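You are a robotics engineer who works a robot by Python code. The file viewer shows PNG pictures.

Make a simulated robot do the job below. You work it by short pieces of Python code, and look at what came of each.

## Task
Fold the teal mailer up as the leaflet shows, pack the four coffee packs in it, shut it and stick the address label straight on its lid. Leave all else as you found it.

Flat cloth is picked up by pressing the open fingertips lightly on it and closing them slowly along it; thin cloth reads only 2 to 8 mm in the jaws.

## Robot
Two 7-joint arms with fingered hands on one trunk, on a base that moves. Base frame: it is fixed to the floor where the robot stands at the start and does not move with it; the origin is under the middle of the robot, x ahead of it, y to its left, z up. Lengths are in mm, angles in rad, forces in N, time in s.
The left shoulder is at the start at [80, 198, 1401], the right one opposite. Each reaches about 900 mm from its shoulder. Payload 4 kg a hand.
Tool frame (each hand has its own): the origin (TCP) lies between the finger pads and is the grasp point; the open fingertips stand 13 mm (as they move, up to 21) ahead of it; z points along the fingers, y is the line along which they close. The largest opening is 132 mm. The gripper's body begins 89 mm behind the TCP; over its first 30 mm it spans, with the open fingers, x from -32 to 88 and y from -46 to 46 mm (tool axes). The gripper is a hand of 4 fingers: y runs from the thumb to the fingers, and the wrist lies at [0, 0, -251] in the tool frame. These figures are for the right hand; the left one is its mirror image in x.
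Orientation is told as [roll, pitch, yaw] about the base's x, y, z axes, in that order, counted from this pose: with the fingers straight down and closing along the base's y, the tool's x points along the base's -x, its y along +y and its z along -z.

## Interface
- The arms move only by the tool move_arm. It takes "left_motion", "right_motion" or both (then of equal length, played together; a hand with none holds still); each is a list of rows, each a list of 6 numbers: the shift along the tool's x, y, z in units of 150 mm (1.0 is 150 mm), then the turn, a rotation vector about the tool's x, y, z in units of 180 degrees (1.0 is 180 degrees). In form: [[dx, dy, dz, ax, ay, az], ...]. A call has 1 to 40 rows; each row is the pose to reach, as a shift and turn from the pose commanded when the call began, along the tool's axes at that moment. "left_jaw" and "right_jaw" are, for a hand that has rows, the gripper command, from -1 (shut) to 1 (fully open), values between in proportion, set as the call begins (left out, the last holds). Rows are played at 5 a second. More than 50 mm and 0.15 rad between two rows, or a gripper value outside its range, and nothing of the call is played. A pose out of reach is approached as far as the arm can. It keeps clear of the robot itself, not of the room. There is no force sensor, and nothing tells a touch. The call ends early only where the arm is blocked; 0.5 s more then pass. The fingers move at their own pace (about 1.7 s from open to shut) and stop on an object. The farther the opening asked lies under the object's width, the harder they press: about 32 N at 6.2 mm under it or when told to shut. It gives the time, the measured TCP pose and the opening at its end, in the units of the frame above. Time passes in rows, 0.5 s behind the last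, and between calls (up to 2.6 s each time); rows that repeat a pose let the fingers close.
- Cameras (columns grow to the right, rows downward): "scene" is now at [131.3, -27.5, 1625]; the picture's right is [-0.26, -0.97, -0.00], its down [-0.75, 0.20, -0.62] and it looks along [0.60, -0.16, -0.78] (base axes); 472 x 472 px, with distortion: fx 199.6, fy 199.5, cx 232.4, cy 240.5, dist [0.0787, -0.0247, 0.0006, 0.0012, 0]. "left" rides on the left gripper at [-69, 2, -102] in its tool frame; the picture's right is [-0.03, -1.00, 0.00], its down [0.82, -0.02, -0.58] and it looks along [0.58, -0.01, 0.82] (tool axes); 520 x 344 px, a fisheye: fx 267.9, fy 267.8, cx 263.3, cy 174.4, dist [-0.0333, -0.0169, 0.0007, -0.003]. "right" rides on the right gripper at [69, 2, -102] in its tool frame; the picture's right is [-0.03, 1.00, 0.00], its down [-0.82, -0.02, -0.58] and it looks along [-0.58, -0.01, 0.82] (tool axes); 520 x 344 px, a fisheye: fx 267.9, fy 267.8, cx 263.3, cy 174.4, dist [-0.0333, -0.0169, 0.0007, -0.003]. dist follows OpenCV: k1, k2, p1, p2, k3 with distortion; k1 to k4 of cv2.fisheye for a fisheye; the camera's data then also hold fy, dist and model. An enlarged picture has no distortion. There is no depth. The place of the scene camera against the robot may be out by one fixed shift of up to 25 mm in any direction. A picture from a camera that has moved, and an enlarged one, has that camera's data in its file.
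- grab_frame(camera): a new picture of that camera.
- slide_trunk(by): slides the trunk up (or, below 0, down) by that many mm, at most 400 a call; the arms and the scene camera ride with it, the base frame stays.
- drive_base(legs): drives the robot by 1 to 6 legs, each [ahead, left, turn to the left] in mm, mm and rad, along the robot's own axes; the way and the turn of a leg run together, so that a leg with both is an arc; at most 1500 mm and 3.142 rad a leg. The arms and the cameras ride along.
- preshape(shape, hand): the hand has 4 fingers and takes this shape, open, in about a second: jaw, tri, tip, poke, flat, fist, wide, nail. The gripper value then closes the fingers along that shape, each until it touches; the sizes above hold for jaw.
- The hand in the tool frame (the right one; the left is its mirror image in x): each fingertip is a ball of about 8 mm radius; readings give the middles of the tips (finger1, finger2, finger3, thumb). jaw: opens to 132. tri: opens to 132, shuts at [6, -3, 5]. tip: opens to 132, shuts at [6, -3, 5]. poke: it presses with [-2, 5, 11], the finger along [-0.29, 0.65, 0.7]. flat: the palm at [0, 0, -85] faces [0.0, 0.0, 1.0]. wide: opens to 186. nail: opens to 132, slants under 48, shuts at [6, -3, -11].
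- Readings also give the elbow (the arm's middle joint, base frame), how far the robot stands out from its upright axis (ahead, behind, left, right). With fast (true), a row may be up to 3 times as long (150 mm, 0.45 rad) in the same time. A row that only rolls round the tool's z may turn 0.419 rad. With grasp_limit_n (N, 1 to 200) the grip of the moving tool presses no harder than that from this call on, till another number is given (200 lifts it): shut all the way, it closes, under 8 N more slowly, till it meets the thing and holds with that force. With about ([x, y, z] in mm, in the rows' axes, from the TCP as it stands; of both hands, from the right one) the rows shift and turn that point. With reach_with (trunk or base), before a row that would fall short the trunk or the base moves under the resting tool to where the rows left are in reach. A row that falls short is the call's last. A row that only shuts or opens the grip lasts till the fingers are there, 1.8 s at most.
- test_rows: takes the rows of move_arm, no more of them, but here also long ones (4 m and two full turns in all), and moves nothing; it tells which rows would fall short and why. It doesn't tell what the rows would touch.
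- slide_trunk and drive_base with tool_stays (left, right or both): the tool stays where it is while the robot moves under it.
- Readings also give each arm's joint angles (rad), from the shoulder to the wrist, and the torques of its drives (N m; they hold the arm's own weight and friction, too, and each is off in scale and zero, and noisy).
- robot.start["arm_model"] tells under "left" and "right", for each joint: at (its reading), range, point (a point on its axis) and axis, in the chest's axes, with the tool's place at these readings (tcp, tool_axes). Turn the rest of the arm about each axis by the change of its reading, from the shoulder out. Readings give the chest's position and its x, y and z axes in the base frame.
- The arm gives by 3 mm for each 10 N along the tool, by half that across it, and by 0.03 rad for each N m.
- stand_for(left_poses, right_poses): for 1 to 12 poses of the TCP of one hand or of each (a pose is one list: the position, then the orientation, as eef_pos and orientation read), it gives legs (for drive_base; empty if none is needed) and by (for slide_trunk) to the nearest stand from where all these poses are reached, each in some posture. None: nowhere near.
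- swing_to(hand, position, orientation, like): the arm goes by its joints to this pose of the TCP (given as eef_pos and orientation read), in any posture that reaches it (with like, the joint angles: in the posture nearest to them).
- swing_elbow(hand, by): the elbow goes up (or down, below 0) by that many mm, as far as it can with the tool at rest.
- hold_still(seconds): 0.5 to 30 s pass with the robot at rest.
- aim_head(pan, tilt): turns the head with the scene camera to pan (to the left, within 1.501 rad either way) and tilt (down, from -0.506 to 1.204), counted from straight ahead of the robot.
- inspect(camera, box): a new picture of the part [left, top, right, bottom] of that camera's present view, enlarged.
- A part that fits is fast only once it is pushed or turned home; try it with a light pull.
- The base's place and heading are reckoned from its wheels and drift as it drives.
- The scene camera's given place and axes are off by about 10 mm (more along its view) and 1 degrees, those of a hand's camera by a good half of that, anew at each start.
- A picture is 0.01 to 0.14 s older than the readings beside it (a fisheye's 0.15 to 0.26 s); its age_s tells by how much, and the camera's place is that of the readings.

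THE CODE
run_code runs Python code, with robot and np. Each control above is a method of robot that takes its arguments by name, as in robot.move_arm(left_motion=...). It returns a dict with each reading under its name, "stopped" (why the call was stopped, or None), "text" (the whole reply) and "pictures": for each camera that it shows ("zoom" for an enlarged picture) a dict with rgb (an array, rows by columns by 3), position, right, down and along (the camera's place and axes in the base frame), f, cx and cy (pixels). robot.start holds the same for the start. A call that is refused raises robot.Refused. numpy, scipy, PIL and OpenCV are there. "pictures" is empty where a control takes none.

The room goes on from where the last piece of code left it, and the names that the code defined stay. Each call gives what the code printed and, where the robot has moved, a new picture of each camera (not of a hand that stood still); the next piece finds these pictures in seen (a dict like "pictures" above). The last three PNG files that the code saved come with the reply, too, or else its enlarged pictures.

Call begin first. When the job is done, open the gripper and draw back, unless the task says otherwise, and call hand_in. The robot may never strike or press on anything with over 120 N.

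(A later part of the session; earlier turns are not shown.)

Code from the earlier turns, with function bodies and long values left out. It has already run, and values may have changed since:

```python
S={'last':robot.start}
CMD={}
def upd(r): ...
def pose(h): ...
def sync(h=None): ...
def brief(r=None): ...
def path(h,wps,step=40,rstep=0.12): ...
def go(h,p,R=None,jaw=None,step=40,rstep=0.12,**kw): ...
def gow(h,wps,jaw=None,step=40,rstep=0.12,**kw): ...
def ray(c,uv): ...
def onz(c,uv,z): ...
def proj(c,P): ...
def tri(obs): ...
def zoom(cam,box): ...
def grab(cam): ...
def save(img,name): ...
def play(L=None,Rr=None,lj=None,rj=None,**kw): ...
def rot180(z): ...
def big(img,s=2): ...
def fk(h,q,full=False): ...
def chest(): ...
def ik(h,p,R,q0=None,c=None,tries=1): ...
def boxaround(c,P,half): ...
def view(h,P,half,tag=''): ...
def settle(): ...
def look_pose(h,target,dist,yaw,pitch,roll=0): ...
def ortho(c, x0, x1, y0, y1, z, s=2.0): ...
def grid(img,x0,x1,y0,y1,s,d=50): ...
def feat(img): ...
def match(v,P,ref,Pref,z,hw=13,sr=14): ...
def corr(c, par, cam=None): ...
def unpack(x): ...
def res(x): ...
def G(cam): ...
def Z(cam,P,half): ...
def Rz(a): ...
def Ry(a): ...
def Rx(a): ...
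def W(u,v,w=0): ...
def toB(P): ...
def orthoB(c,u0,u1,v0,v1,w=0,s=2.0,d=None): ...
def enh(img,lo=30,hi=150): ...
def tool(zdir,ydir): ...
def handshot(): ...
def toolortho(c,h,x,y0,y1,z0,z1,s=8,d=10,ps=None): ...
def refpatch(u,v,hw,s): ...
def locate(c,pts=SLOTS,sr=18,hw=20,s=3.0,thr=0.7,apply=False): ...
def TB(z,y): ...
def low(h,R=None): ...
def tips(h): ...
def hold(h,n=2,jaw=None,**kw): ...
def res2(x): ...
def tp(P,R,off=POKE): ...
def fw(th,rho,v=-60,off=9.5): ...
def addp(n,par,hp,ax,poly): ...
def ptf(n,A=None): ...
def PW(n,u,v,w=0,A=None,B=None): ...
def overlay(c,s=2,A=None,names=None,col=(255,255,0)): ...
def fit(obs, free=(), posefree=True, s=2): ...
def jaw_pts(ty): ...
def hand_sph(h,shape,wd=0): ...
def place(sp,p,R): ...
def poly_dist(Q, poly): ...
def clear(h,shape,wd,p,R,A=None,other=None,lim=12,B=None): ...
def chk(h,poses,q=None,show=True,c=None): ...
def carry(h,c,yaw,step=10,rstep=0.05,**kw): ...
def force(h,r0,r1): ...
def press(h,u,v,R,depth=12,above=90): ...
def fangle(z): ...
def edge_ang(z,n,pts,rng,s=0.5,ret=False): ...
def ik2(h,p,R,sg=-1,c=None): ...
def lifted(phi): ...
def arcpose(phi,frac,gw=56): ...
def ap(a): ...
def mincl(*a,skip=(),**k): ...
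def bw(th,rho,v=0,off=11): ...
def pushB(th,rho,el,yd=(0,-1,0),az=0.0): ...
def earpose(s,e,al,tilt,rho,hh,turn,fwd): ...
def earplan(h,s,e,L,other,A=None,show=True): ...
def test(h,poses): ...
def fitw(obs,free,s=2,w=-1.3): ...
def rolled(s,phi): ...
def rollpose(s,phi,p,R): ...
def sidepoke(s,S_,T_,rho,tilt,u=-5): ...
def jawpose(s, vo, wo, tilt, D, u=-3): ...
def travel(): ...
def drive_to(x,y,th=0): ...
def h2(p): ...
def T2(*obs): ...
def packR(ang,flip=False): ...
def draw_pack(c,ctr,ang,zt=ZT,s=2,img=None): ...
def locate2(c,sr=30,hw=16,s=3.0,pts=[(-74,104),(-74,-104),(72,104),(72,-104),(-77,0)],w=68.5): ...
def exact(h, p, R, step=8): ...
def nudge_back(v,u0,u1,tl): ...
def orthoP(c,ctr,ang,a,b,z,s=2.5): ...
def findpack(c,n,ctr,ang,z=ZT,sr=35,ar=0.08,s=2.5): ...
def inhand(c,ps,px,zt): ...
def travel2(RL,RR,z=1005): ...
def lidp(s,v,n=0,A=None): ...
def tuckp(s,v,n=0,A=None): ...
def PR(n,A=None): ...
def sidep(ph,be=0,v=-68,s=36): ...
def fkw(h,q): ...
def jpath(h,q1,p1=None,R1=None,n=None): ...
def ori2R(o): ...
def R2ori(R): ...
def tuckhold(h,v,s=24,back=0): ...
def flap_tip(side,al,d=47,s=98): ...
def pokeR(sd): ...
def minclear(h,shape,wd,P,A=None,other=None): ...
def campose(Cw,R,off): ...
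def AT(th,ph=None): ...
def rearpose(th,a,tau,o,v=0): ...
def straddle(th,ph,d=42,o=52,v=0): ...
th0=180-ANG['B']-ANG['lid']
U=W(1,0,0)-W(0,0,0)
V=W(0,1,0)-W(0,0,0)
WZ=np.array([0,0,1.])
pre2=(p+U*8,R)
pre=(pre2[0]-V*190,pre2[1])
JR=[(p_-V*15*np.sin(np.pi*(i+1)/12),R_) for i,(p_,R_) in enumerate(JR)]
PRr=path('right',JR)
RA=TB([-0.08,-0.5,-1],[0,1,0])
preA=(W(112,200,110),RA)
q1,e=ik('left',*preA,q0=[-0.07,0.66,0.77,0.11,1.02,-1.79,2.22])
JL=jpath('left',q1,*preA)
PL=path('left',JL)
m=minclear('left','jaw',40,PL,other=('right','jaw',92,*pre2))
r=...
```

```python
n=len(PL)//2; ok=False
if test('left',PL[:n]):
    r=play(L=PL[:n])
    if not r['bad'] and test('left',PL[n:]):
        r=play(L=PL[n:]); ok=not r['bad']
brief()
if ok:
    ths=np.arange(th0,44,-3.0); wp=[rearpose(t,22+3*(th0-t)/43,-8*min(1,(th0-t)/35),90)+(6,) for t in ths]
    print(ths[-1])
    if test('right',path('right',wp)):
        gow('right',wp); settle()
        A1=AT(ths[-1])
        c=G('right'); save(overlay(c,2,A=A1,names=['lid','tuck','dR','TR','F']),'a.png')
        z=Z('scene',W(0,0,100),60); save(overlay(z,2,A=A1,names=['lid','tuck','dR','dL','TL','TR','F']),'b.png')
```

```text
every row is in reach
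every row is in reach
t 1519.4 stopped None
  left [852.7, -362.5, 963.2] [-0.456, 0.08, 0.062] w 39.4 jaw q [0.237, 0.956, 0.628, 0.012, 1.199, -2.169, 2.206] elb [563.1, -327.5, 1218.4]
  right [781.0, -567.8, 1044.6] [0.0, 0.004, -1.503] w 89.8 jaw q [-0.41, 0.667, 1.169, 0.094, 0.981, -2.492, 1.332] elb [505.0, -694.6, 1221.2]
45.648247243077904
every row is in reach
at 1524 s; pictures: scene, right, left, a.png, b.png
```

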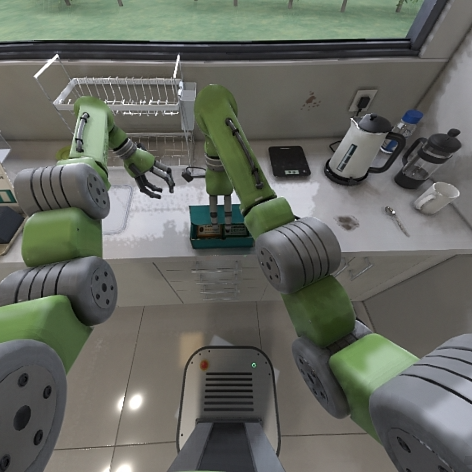

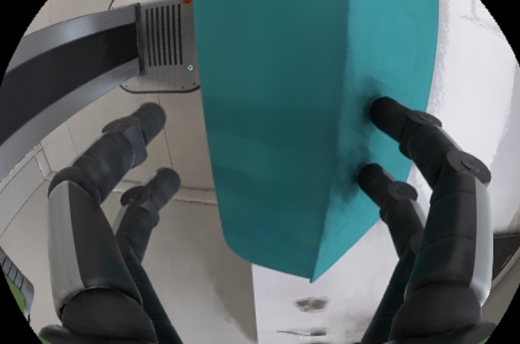

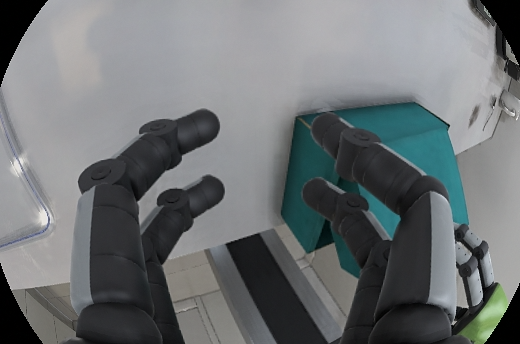

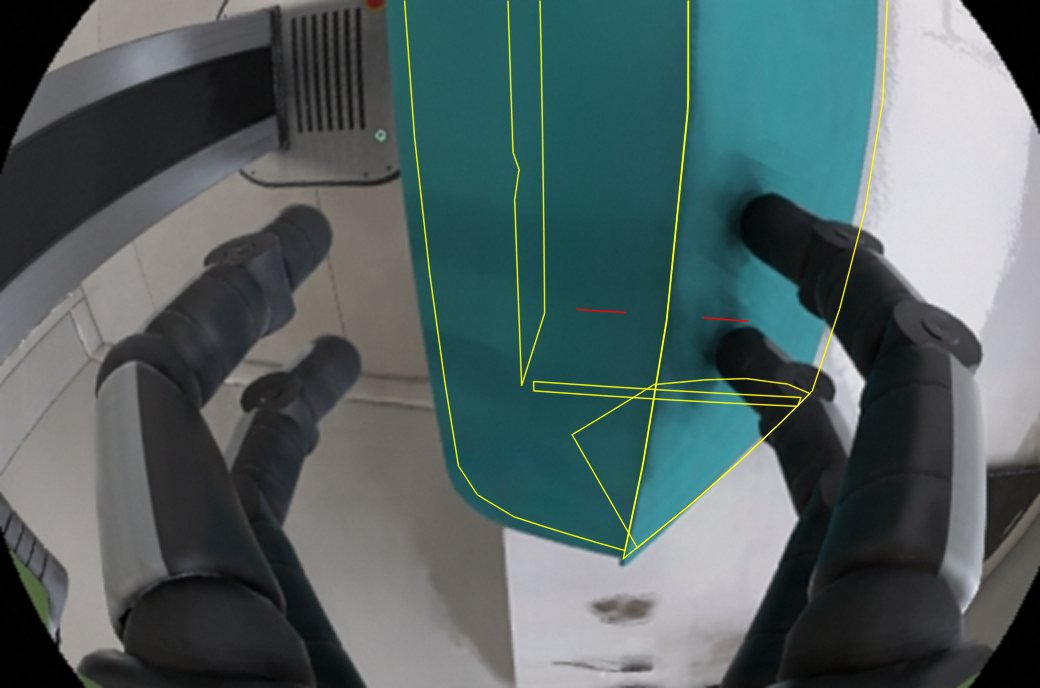

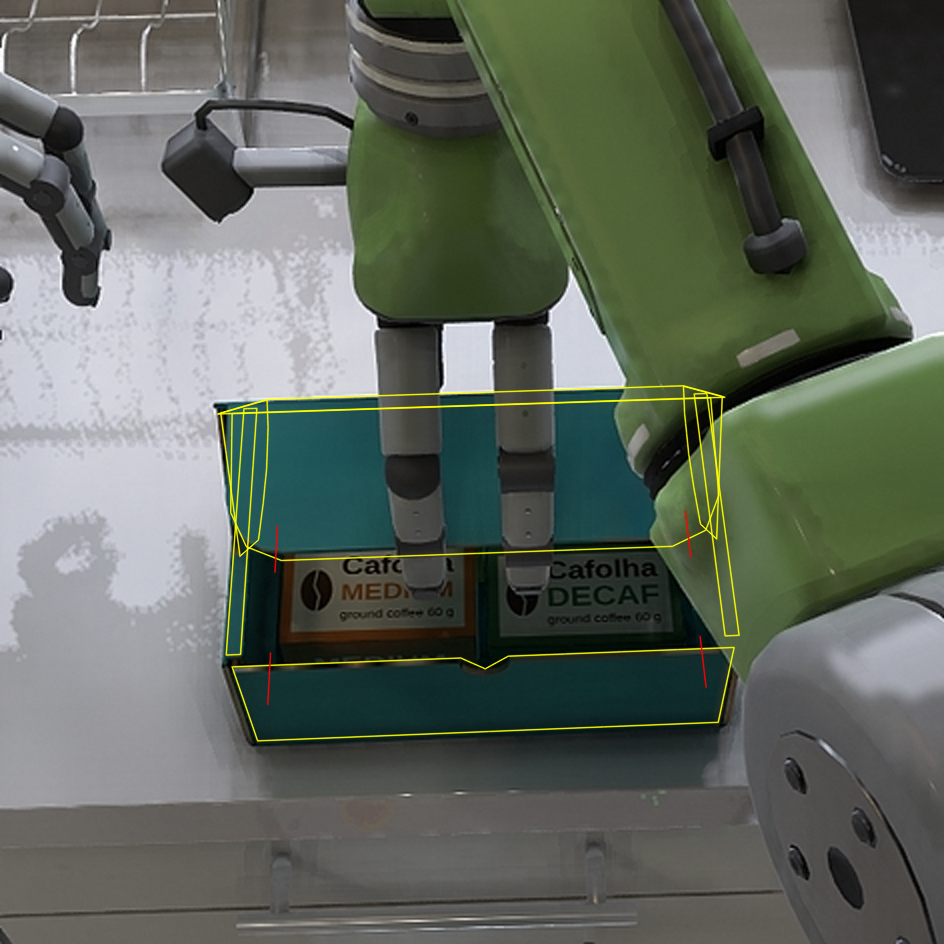

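```python
zl_=Z('left',W(30,100,75),110); save(overlay(zl_,2,A=A1,names=['lid','tuck','dL','TL','SL','B']),'a.png'); save(big(zl_['rgb'],2),'b.png')
```

```text
at 1524 s; pictures: a.png, b.png
```

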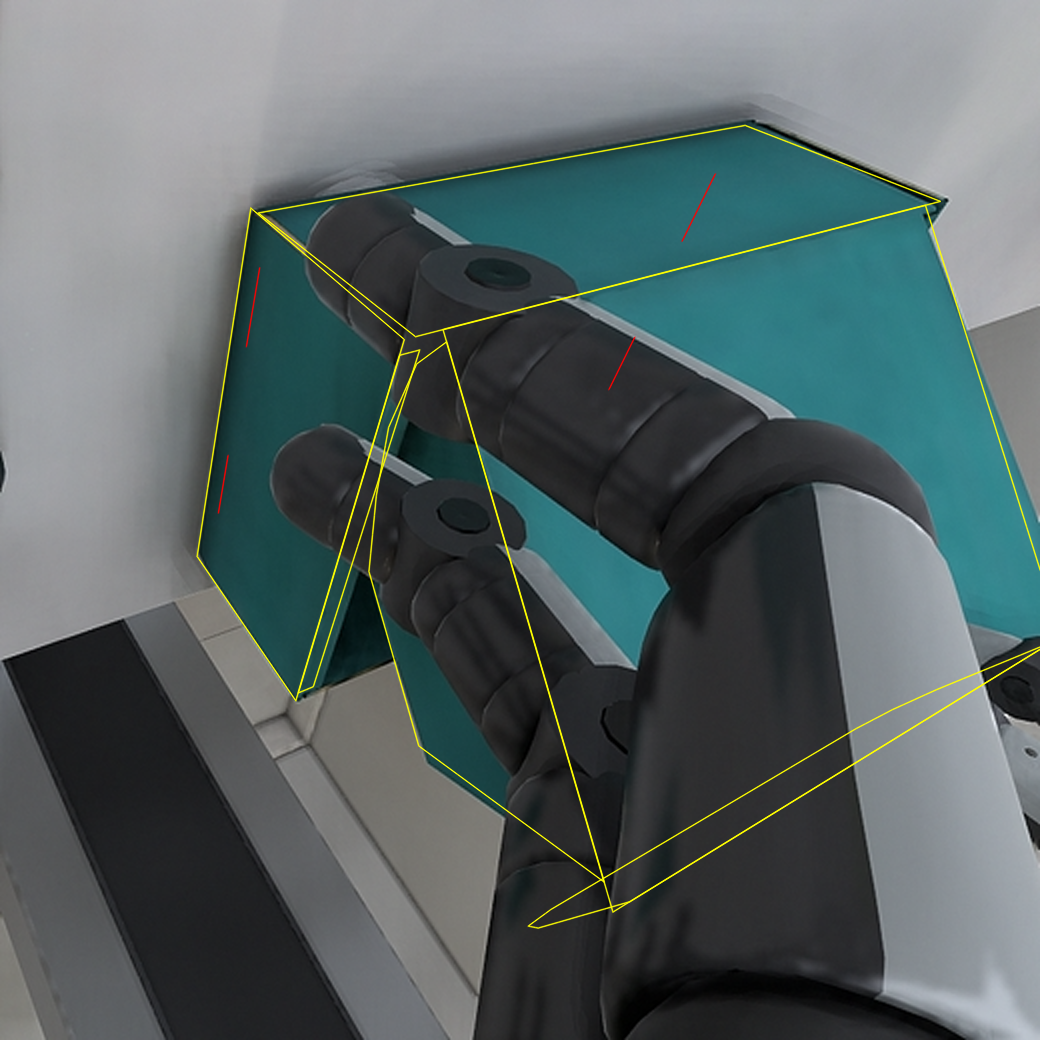

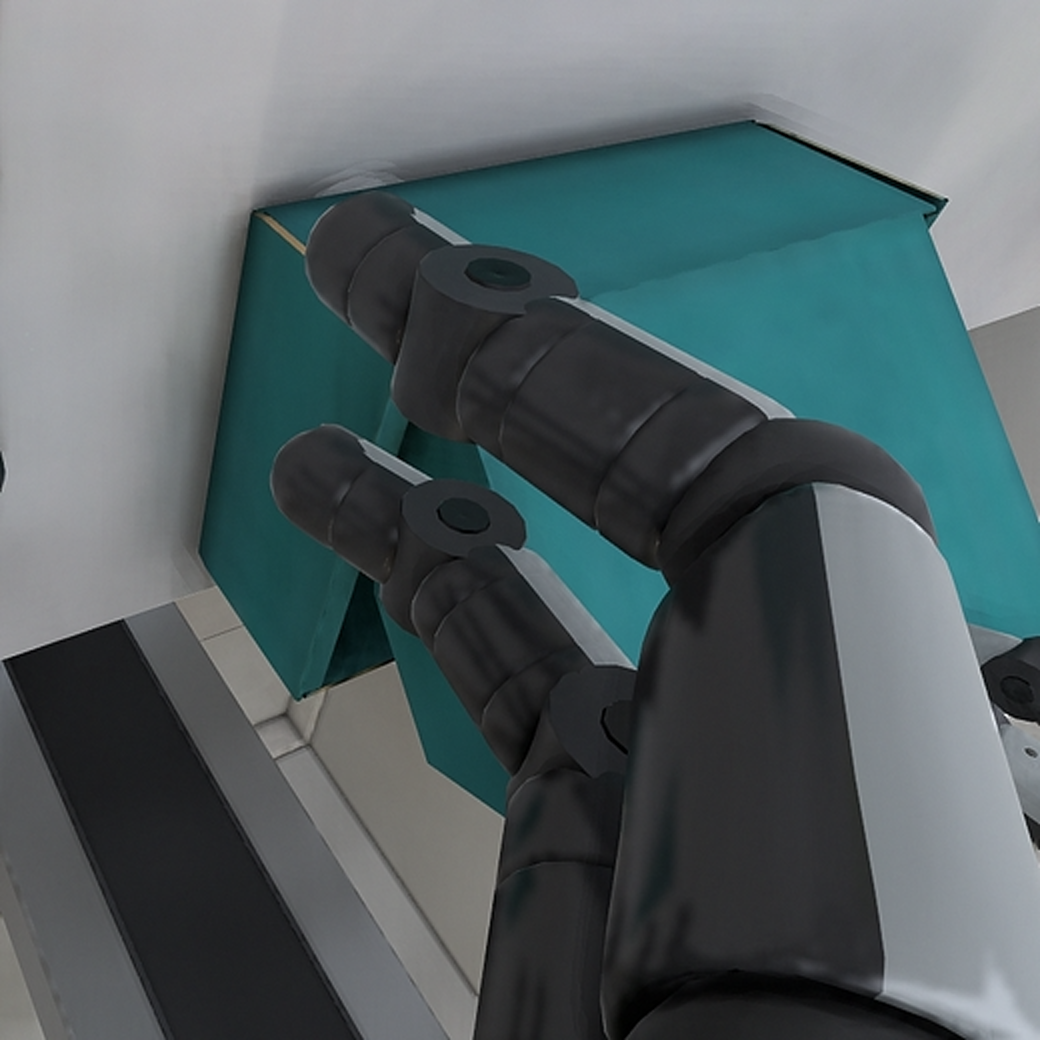

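```python
RA=TB([-0.10,-0.45,-1],[0,1,0])
def stopA(u,v,w): return W(u,v,w)-RA@np.array([18,0,5]),RA
wpA=[stopA(100,120,95),stopA(97,30,70),stopA(92,3,45)+(10,),stopA(82.3,3,42)+(3,)]
PL=path('left',wpA); oth=('right','jaw',90,*CMD['right'])
print(minclear('left','jaw',40,PL[:-4],A=A1,other=oth),clear('left','jaw',40,*PL[-1],A=A1,other=oth))
if test('left',PL):
    play(L=PL); print(exact('left',*stopA(82.3,3,42))); print(toB(tips('left'))); brief()
    c=G('left'); save(overlay(c,2,A=A1,names=['lid','B']),'a.png')
    z=Z('scene',W(0,0,100),60); save(overlay(z,2,A=A1,names=['tuck','TL','TR','F']),'b.png')
```

```text
(7.7, 'B', ('f1m',), 8) {'B': (-1.9, 'f1m'), 'lid': (0.3, 'f1p')}
every row is in reach
[-0.8 -0.8  0.6]
[[117.66  28.99  26.53]
 [ 81.25  28.78  29.27]
 [ 84.74 -22.69  52.08]
 [120.67 -22.94  49.59]]
t 1529.2 stopped None
  left [851.3, -557.9, 897.6] [-0.417, 0.101, 0.063] w 39.4 jaw q [-0.099, 0.841, 0.621, 0.049, 1.023, -1.868, 2.32] elb [562.2, -426.9, 1182.0]
  right [697.7, -573.4, 1022.4] [-0.136, 0.004, -1.508] w 92.5 jaw q [-0.443, 0.365, 1.515, 0.03, 1.258, -2.754, 1.609] elb [460.9, -705.3, 1203.1]
at 1529 s; pictures: scene, left, a.png, b.png
```

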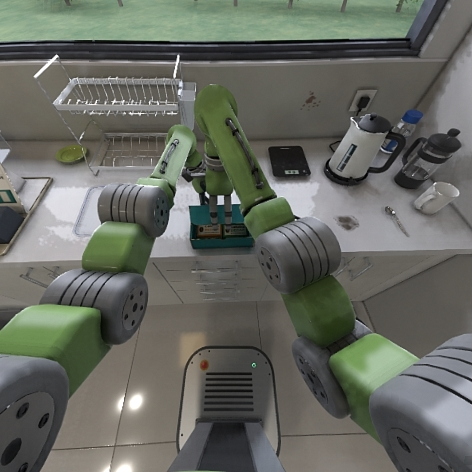

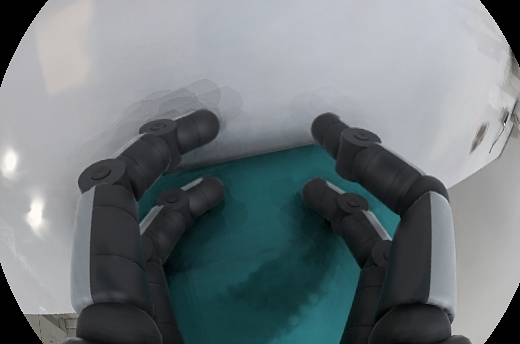

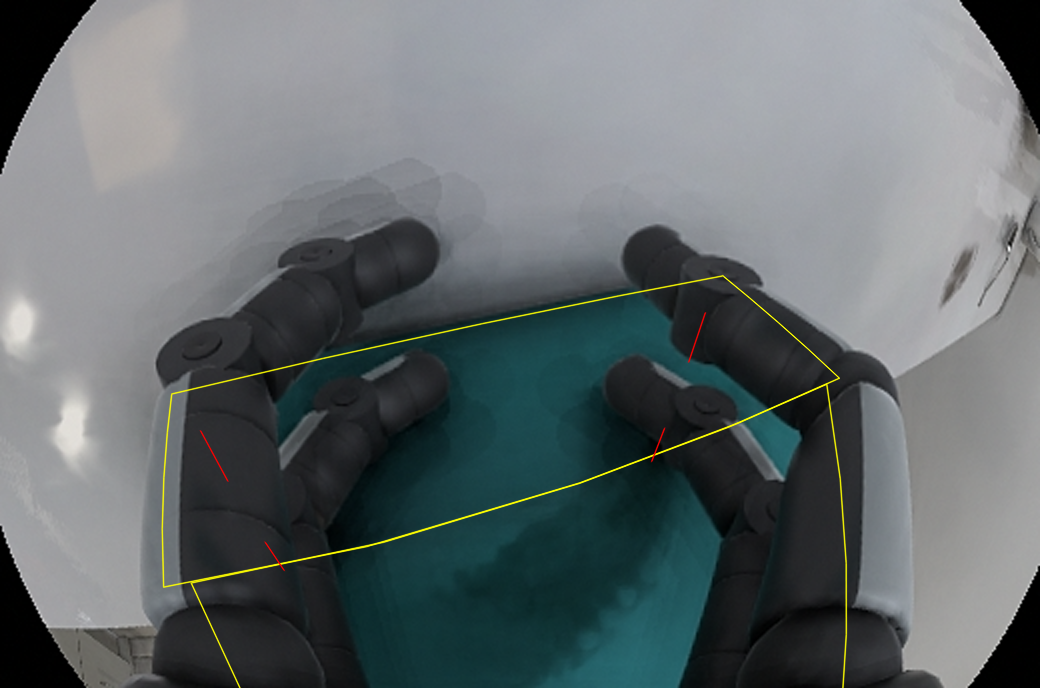

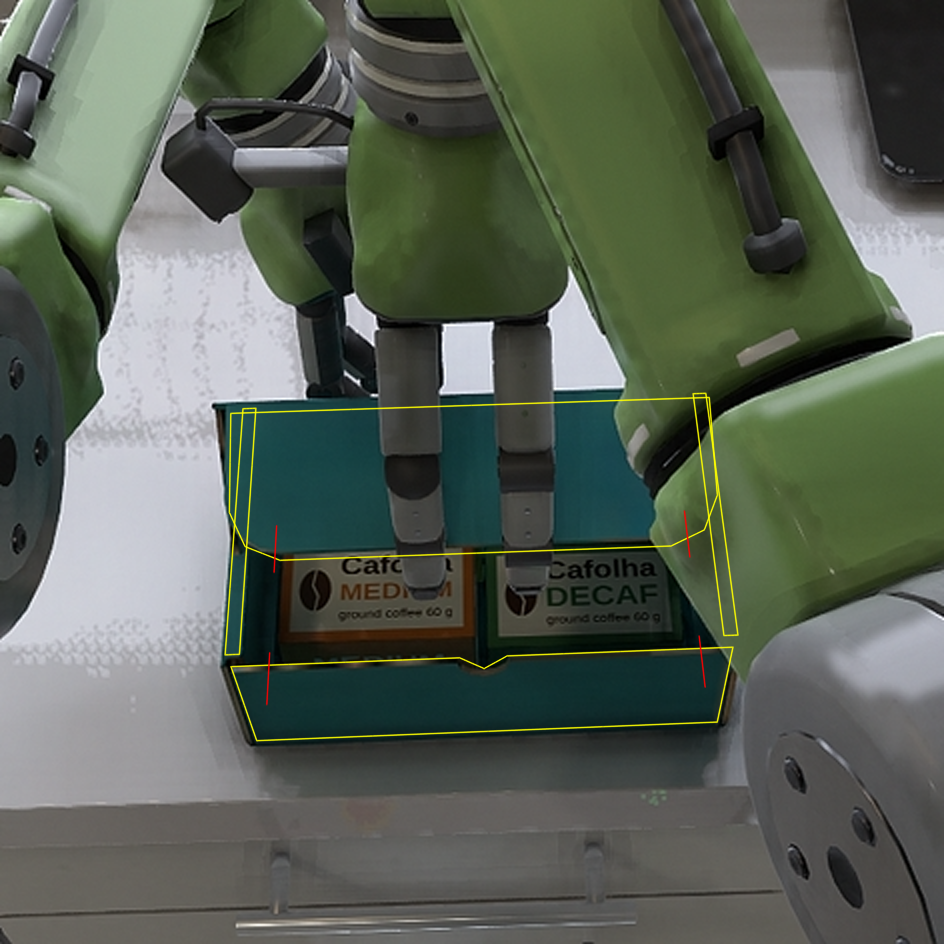

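```python
p,R=CMD['left']; piv=W(82,15,45); dR=Rz(-0.05)
exact('left',piv+dR@(p-piv),dR@R); print(toB(tips('left')),clear('left','jaw',40,*pose('left'),A=A1))
for o in (78,65,52):
    ps=rearpose(45.6,25,-9.5,o); play(Rr=[CMD['right'],ps,ps],rj=o/66-1)
settle(); brief(); print(toB(tips('right')),S['last']['right_fingertips'])
c=G('right'); save(overlay(c,2,A=A1,names=['lid','tuck']),'a.png')
seq=[(45.6,59),(44,63),(42,68),(40,74),(38,79),(36,84),(34,89),(32,93),(30,97),(28.5,99.5),(27.3,100.5)]
WP=[straddle(t,f)[0]+(5,) for t,f in seq]
oth=('left','jaw',40,*CMD['left'])
print([clear('right','jaw',52,w[0],w[1],A=AT(*s_),other=oth,lim=-3) for w,s_ in zip(WP,seq)])
print(test('right',path('right',WP+[straddle(21,100.5)[0]])))
```

```text
[[117.84  29.37  27.27]
 [ 81.47  31.13  29.94]
 [ 82.15 -20.37  52.96]
 [118.02 -22.55  50.54]] {'B': (-1.9, 'f2d'), 'lid': (-0.1, 'f2d')}
STOPPED None ['right hand out of reach, approached as far as the arm can: row 2 (row 2: the arm would meet the other arm; short by 3.0 mm and 0.0 rad)']
t 1538.0 stopped None
  left [850.1, -556.7, 898.3] [-0.421, 0.099, 0.009] w 39.4 jaw q [-0.099, 0.88, 0.574, 0.047, 1.031, -1.888, 2.278] elb [565.4, -428.5, 1185.8]
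  right [714.5, -571.8, 1019.6] [-0.164, 0.006, -1.509] w 51.4 jaw q [-0.428, 0.478, 1.374, 0.038, 1.279, -2.766, 1.609] elb [478.4, -696.8, 1207.9]
[[ -3.7   17.42 156.27]
 [ -3.08 -18.97 155.05]
 [-70.1  -18.68 167.16]
 [-70.28  17.42 167.39]] [[18.1, 33.7, 4.8], [-18.3, 34.4, 5.7], [-17.8, -33.7, 4.7], [18.3, -33.8, 4.7]]
[{'hand': (39.8, 'f0m', 'lamp')}, {}, {}, {}, {}, {}, {}, {}, {}, {}, {}]
right hand would fall short: row 1, 3, 4, 5 (row 1: the arm would meet the other arm; short by 4.0 mm and 0.017 rad; another posture of the arm reaches the last pose; with reach_with the robot looks for a place from which the rows are in reach)
False
at 1538 s; pictures: scene, right, left, a.png
```

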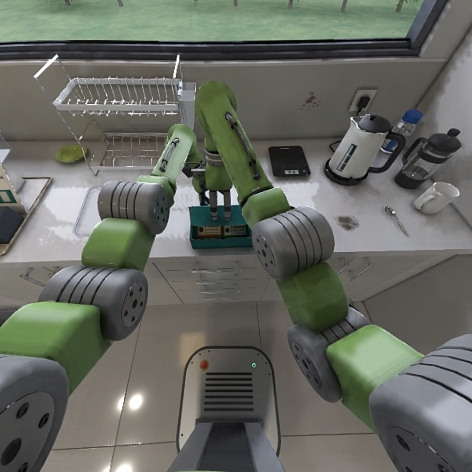

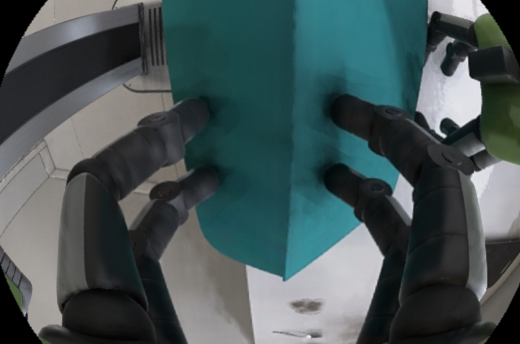

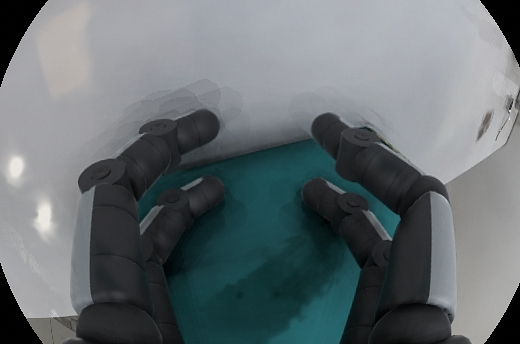

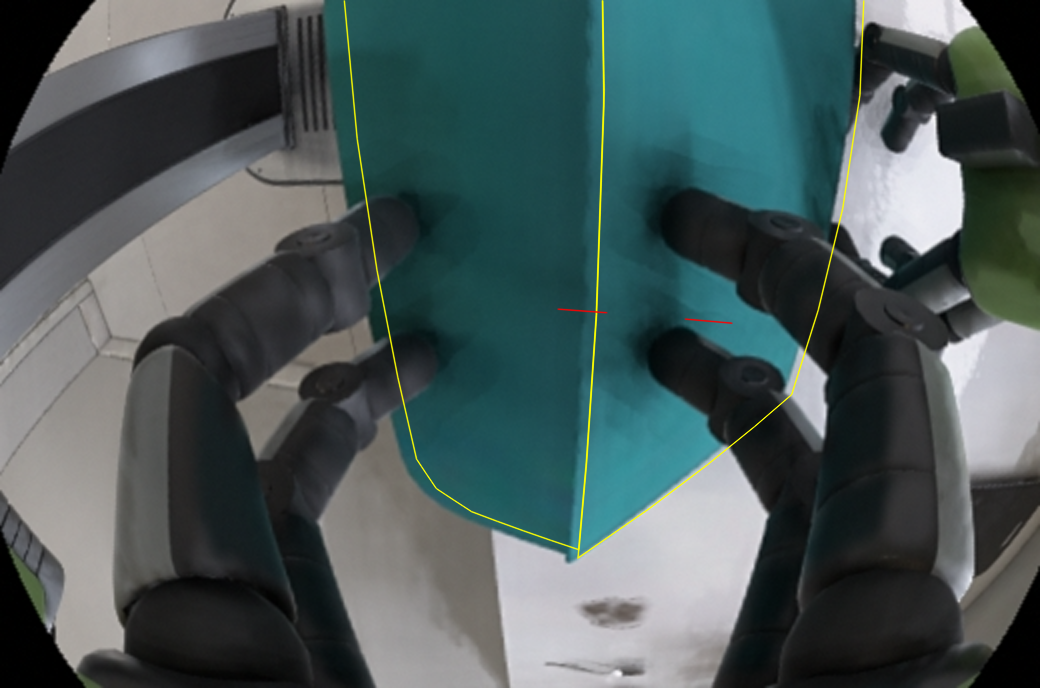

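```python
for k in (1,2,3):
    print(k,[ (toB(w[0])) for w in WP[k:k+1]],toB(CMD['right'][0])); test('right',path('right',WP[k:]+[straddle(21,100.5)[0]]))
```

```text
1 [array([-35.12,   0.  , 162.92])] [-36.24  -1.1  166.3 ]
right hand would fall short: row 1, 2 (row 1: the arm would meet the other arm; short by 3.0 mm and 0.07 rad; another posture of the arm reaches the last pose; with reach_with the robot looks for a place from which the rows are in reach)
2 [array([-37.82,  -0.  , 156.88])] [-36.24  -1.1  166.3 ]
every row is in reach
3 [array([-39.74,   0.  , 150.27])] [-36.24  -1.1  166.3 ]
every row is in reach
at 1538 s; pictures: scene
```

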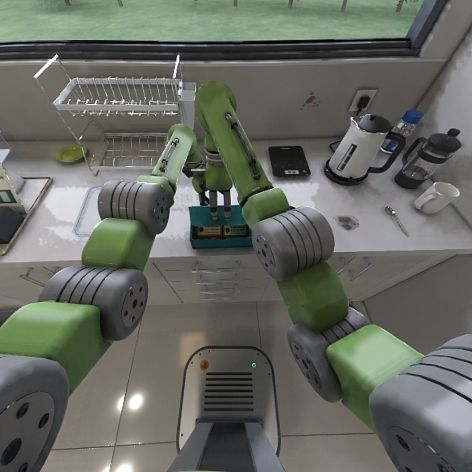

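```python
r=gow('right',WP[2:6],rstep=0.06); brief()
A1=AT(*seq[5])
c=G('right'); save(overlay(c,2,A=A1,names=['lid','tuck','F']),'a.png')
z=Z('scene',W(-40,20,90),45); save(overlay(z,2,A=A1,names=['tuck','TL','TR','F']),'b.png')
```

```text
t 1540.3 stopped None
  left [849.6, -556.9, 898.7] [-0.421, 0.099, 0.009] w 39.4 jaw q [-0.099, 0.883, 0.567, 0.049, 1.031, -1.887, 2.278] elb [566.8, -428.6, 1184.5]
  right [707.0, -571.9, 991.5] [0.202, -0.003, -1.509] w 52.4 jaw q [-0.513, -0.059, 1.435, 0.738, 0.885, -2.501, 1.403] elb [410.5, -715.6, 1111.8]
at 1540 s; pictures: scene, right, a.png, b.png
```

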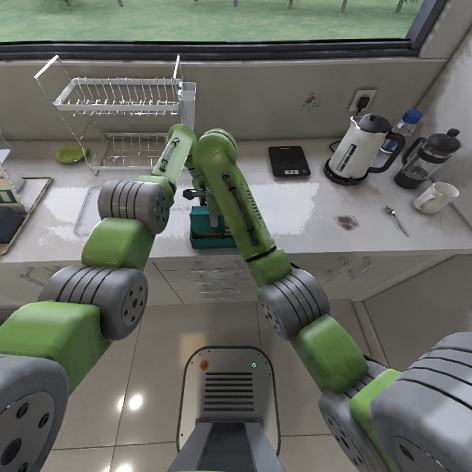

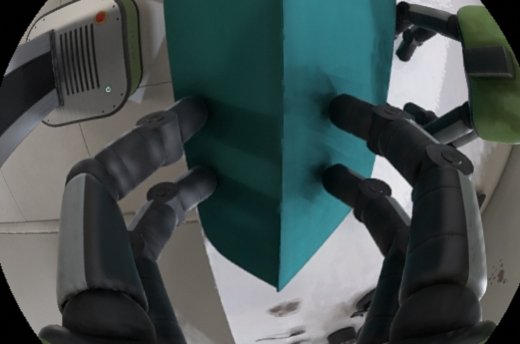

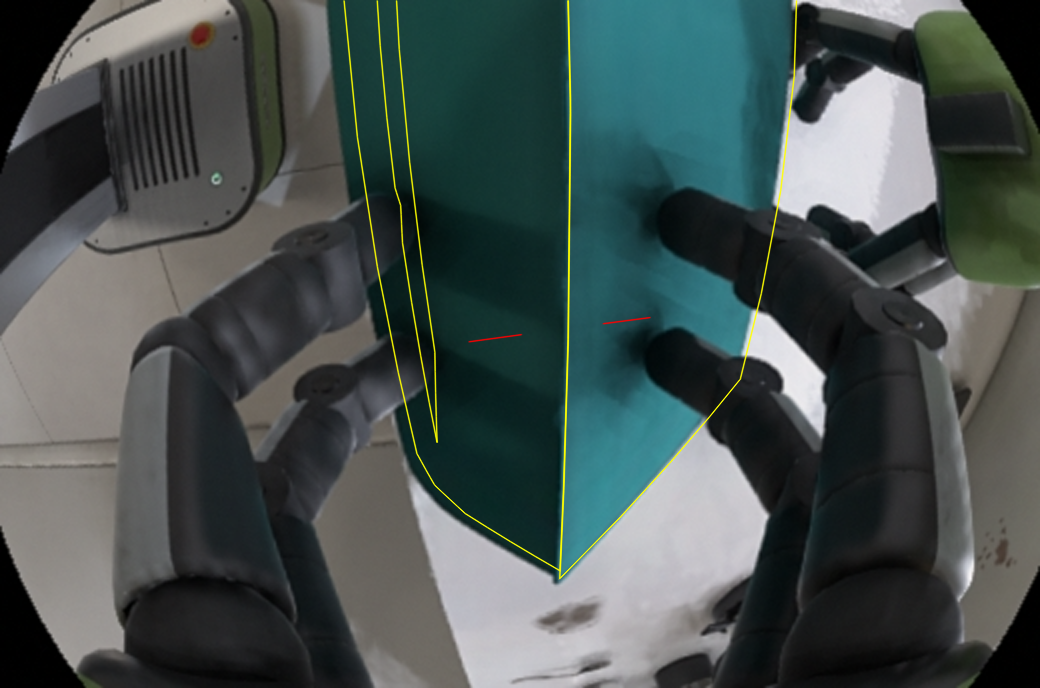

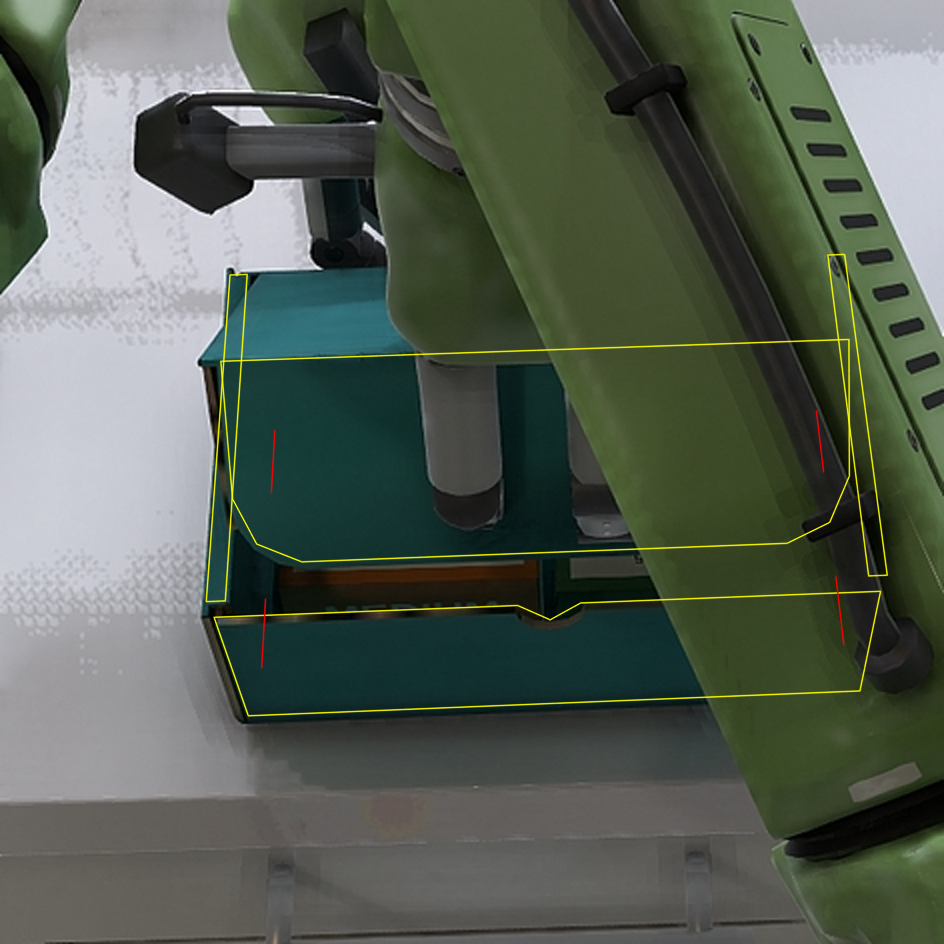

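```python
seq2=[(34,89),(32,93.5),(30,98),(28.5,101),(27.3,102)]
r=gow('right',[straddle(t,f)[0]+(5,) for t,f in seq2],rstep=0.06)
A1=AT(*seq2[-1])
c=Z('right',W(-72,-10,70),150); save(overlay(c,2,A=A1,names=['tuck','F']),'a.png'); save(enh(big(c['rgb'],2)),'c.png'); print(toB(c['position']))
z=Z('scene',W(-60,60,80),25); save(overlay(z,2,A=A1,names=['tuck','TL','F']),'b.png'); brief()
```

```text
[-83.48  63.25 206.54]
t 1542.4 stopped None
  left [849.6, -556.6, 898.7] [-0.421, 0.099, 0.009] w 39.4 jaw q [-0.099, 0.887, 0.564, 0.049, 1.031, -1.887, 2.276] elb [566.8, -428.6, 1184.5]
  right [707.4, -572.0, 967.5] [0.404, -0.006, -1.514] w 52.4 jaw q [-0.569, -0.241, 1.306, 1.082, 0.593, -2.239, 1.237] elb [375.6, -726.4, 1066.1]
at 1542 s; pictures: scene, right, a.png, c.png, b.png
```

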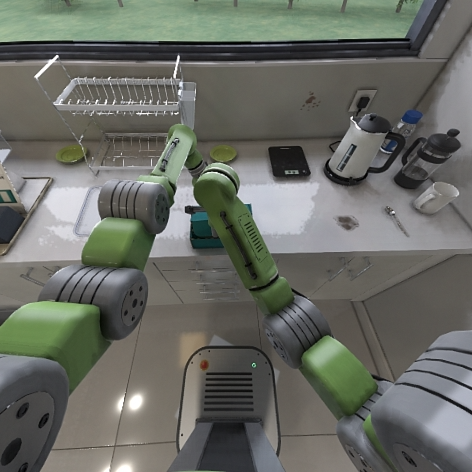

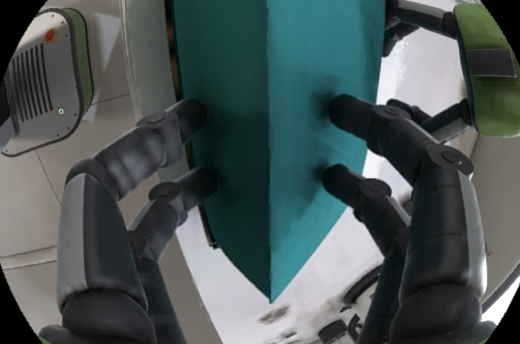

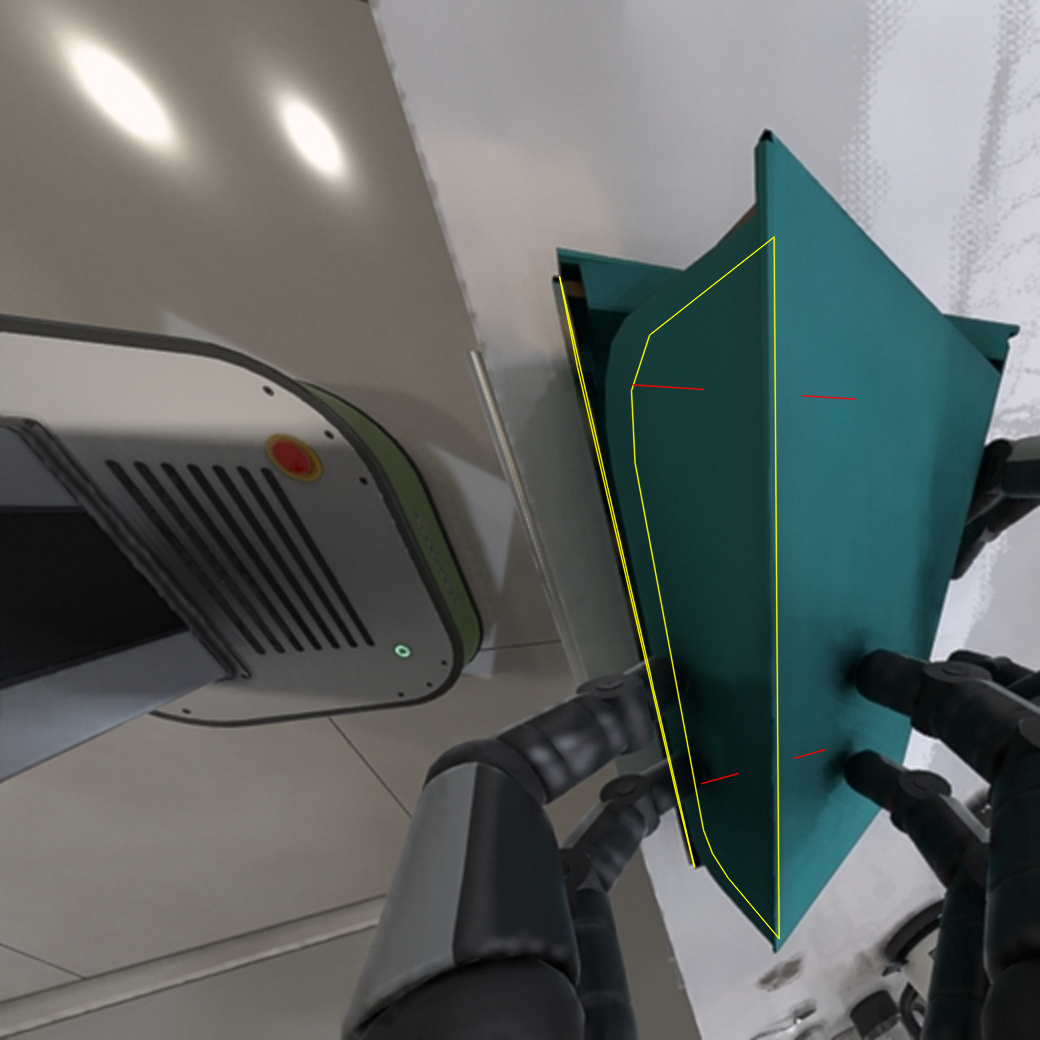

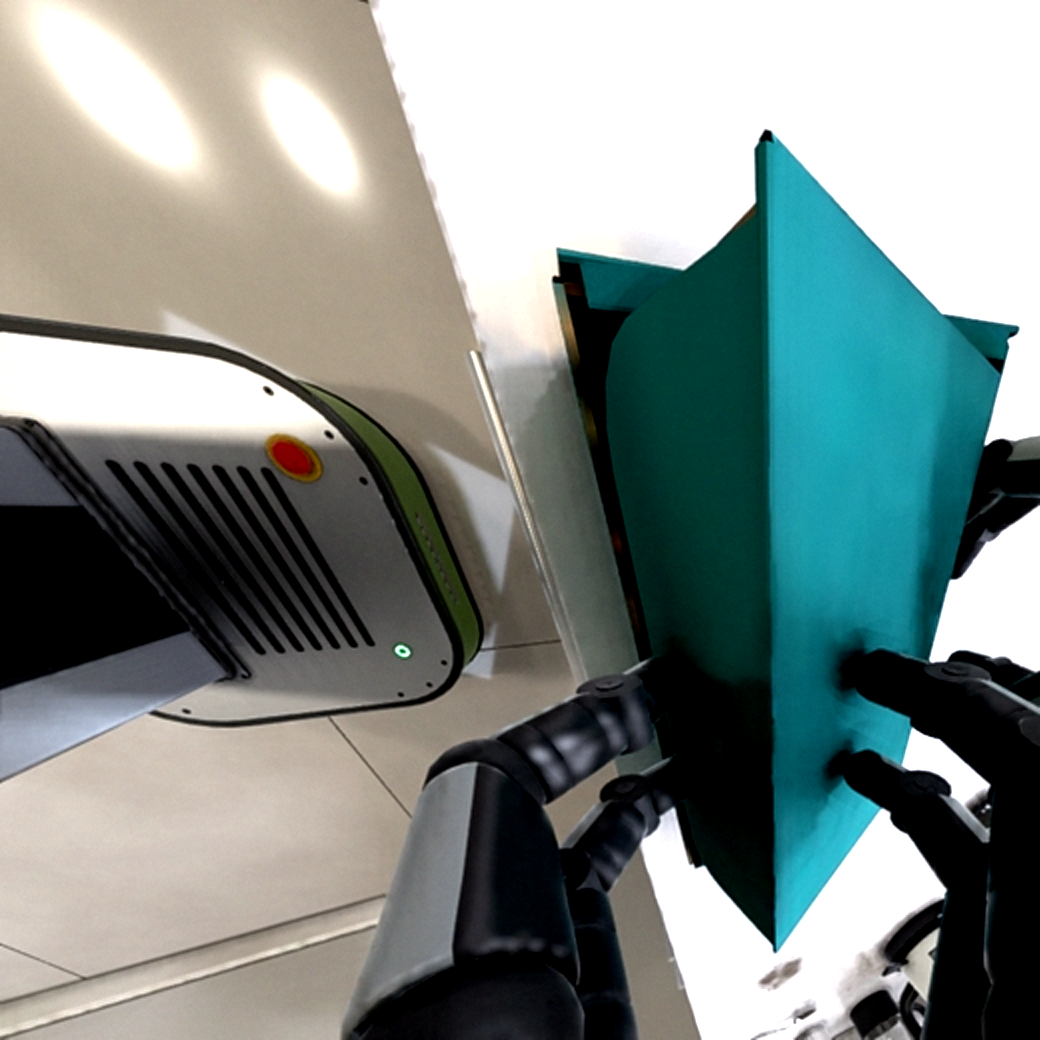

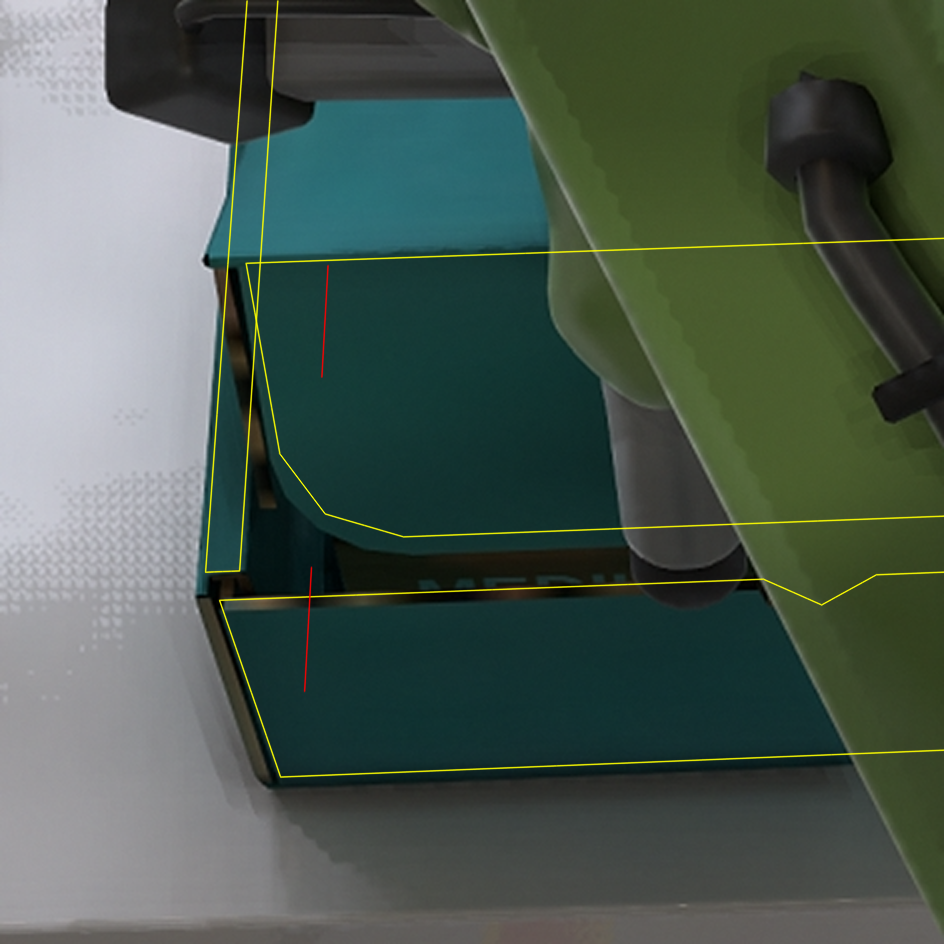

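```python
seq3=[(26.8,104),(25,104),(23,104),(21,103.5)]
r=gow('right',[straddle(t,f)[0]+(4,) for t,f in seq3],rstep=0.06)
c1=Z('right',W(-72,-10,70),150)
ps,a_,tau_=straddle(21,103.5); print(a_,tau_)
r=gow('right',[rearpose(20,a_-2,tau_-6,52)+(4,),rearpose(18,a_-4,tau_-14,52)+(4,),rearpose(16,a_-6,tau_-22,52)+(4,)],rstep=0.08)
A1=AT(16,96)
print(clear('right','jaw',52,*CMD['right'],A=A1))
c=Z('right',W(-72,-10,70),150); save(np.hstack([big(c1['rgb'],2)[:,400:1000],big(c['rgb'],2)[:,400:1000]]),'a.png')
z=Z('scene',W(-40,30,80),40); save(overlay(z,2,A=A1,names=['tuck','TL','F']),'b.png'); brief()
```

```text
43.3427921234852 29.861443856514946
{'lid': (-1.2, 'f1d')}
t 1545.8 stopped None
  left [850.2, -556.8, 898.2] [-0.421, 0.099, 0.009] w 39.6 jaw q [-0.099, 0.881, 0.571, 0.047, 1.031, -1.887, 2.278] elb [566.8, -428.6, 1184.5]
  right [693.6, -571.1, 960.3] [0.138, 0.001, -1.509] w 51.6 jaw q [-0.511, -0.096, 1.421, 0.721, 0.899, -2.475, 1.396] elb [408.6, -718.3, 1103.7]
at 1546 s; pictures: scene, right, a.png, b.png
```

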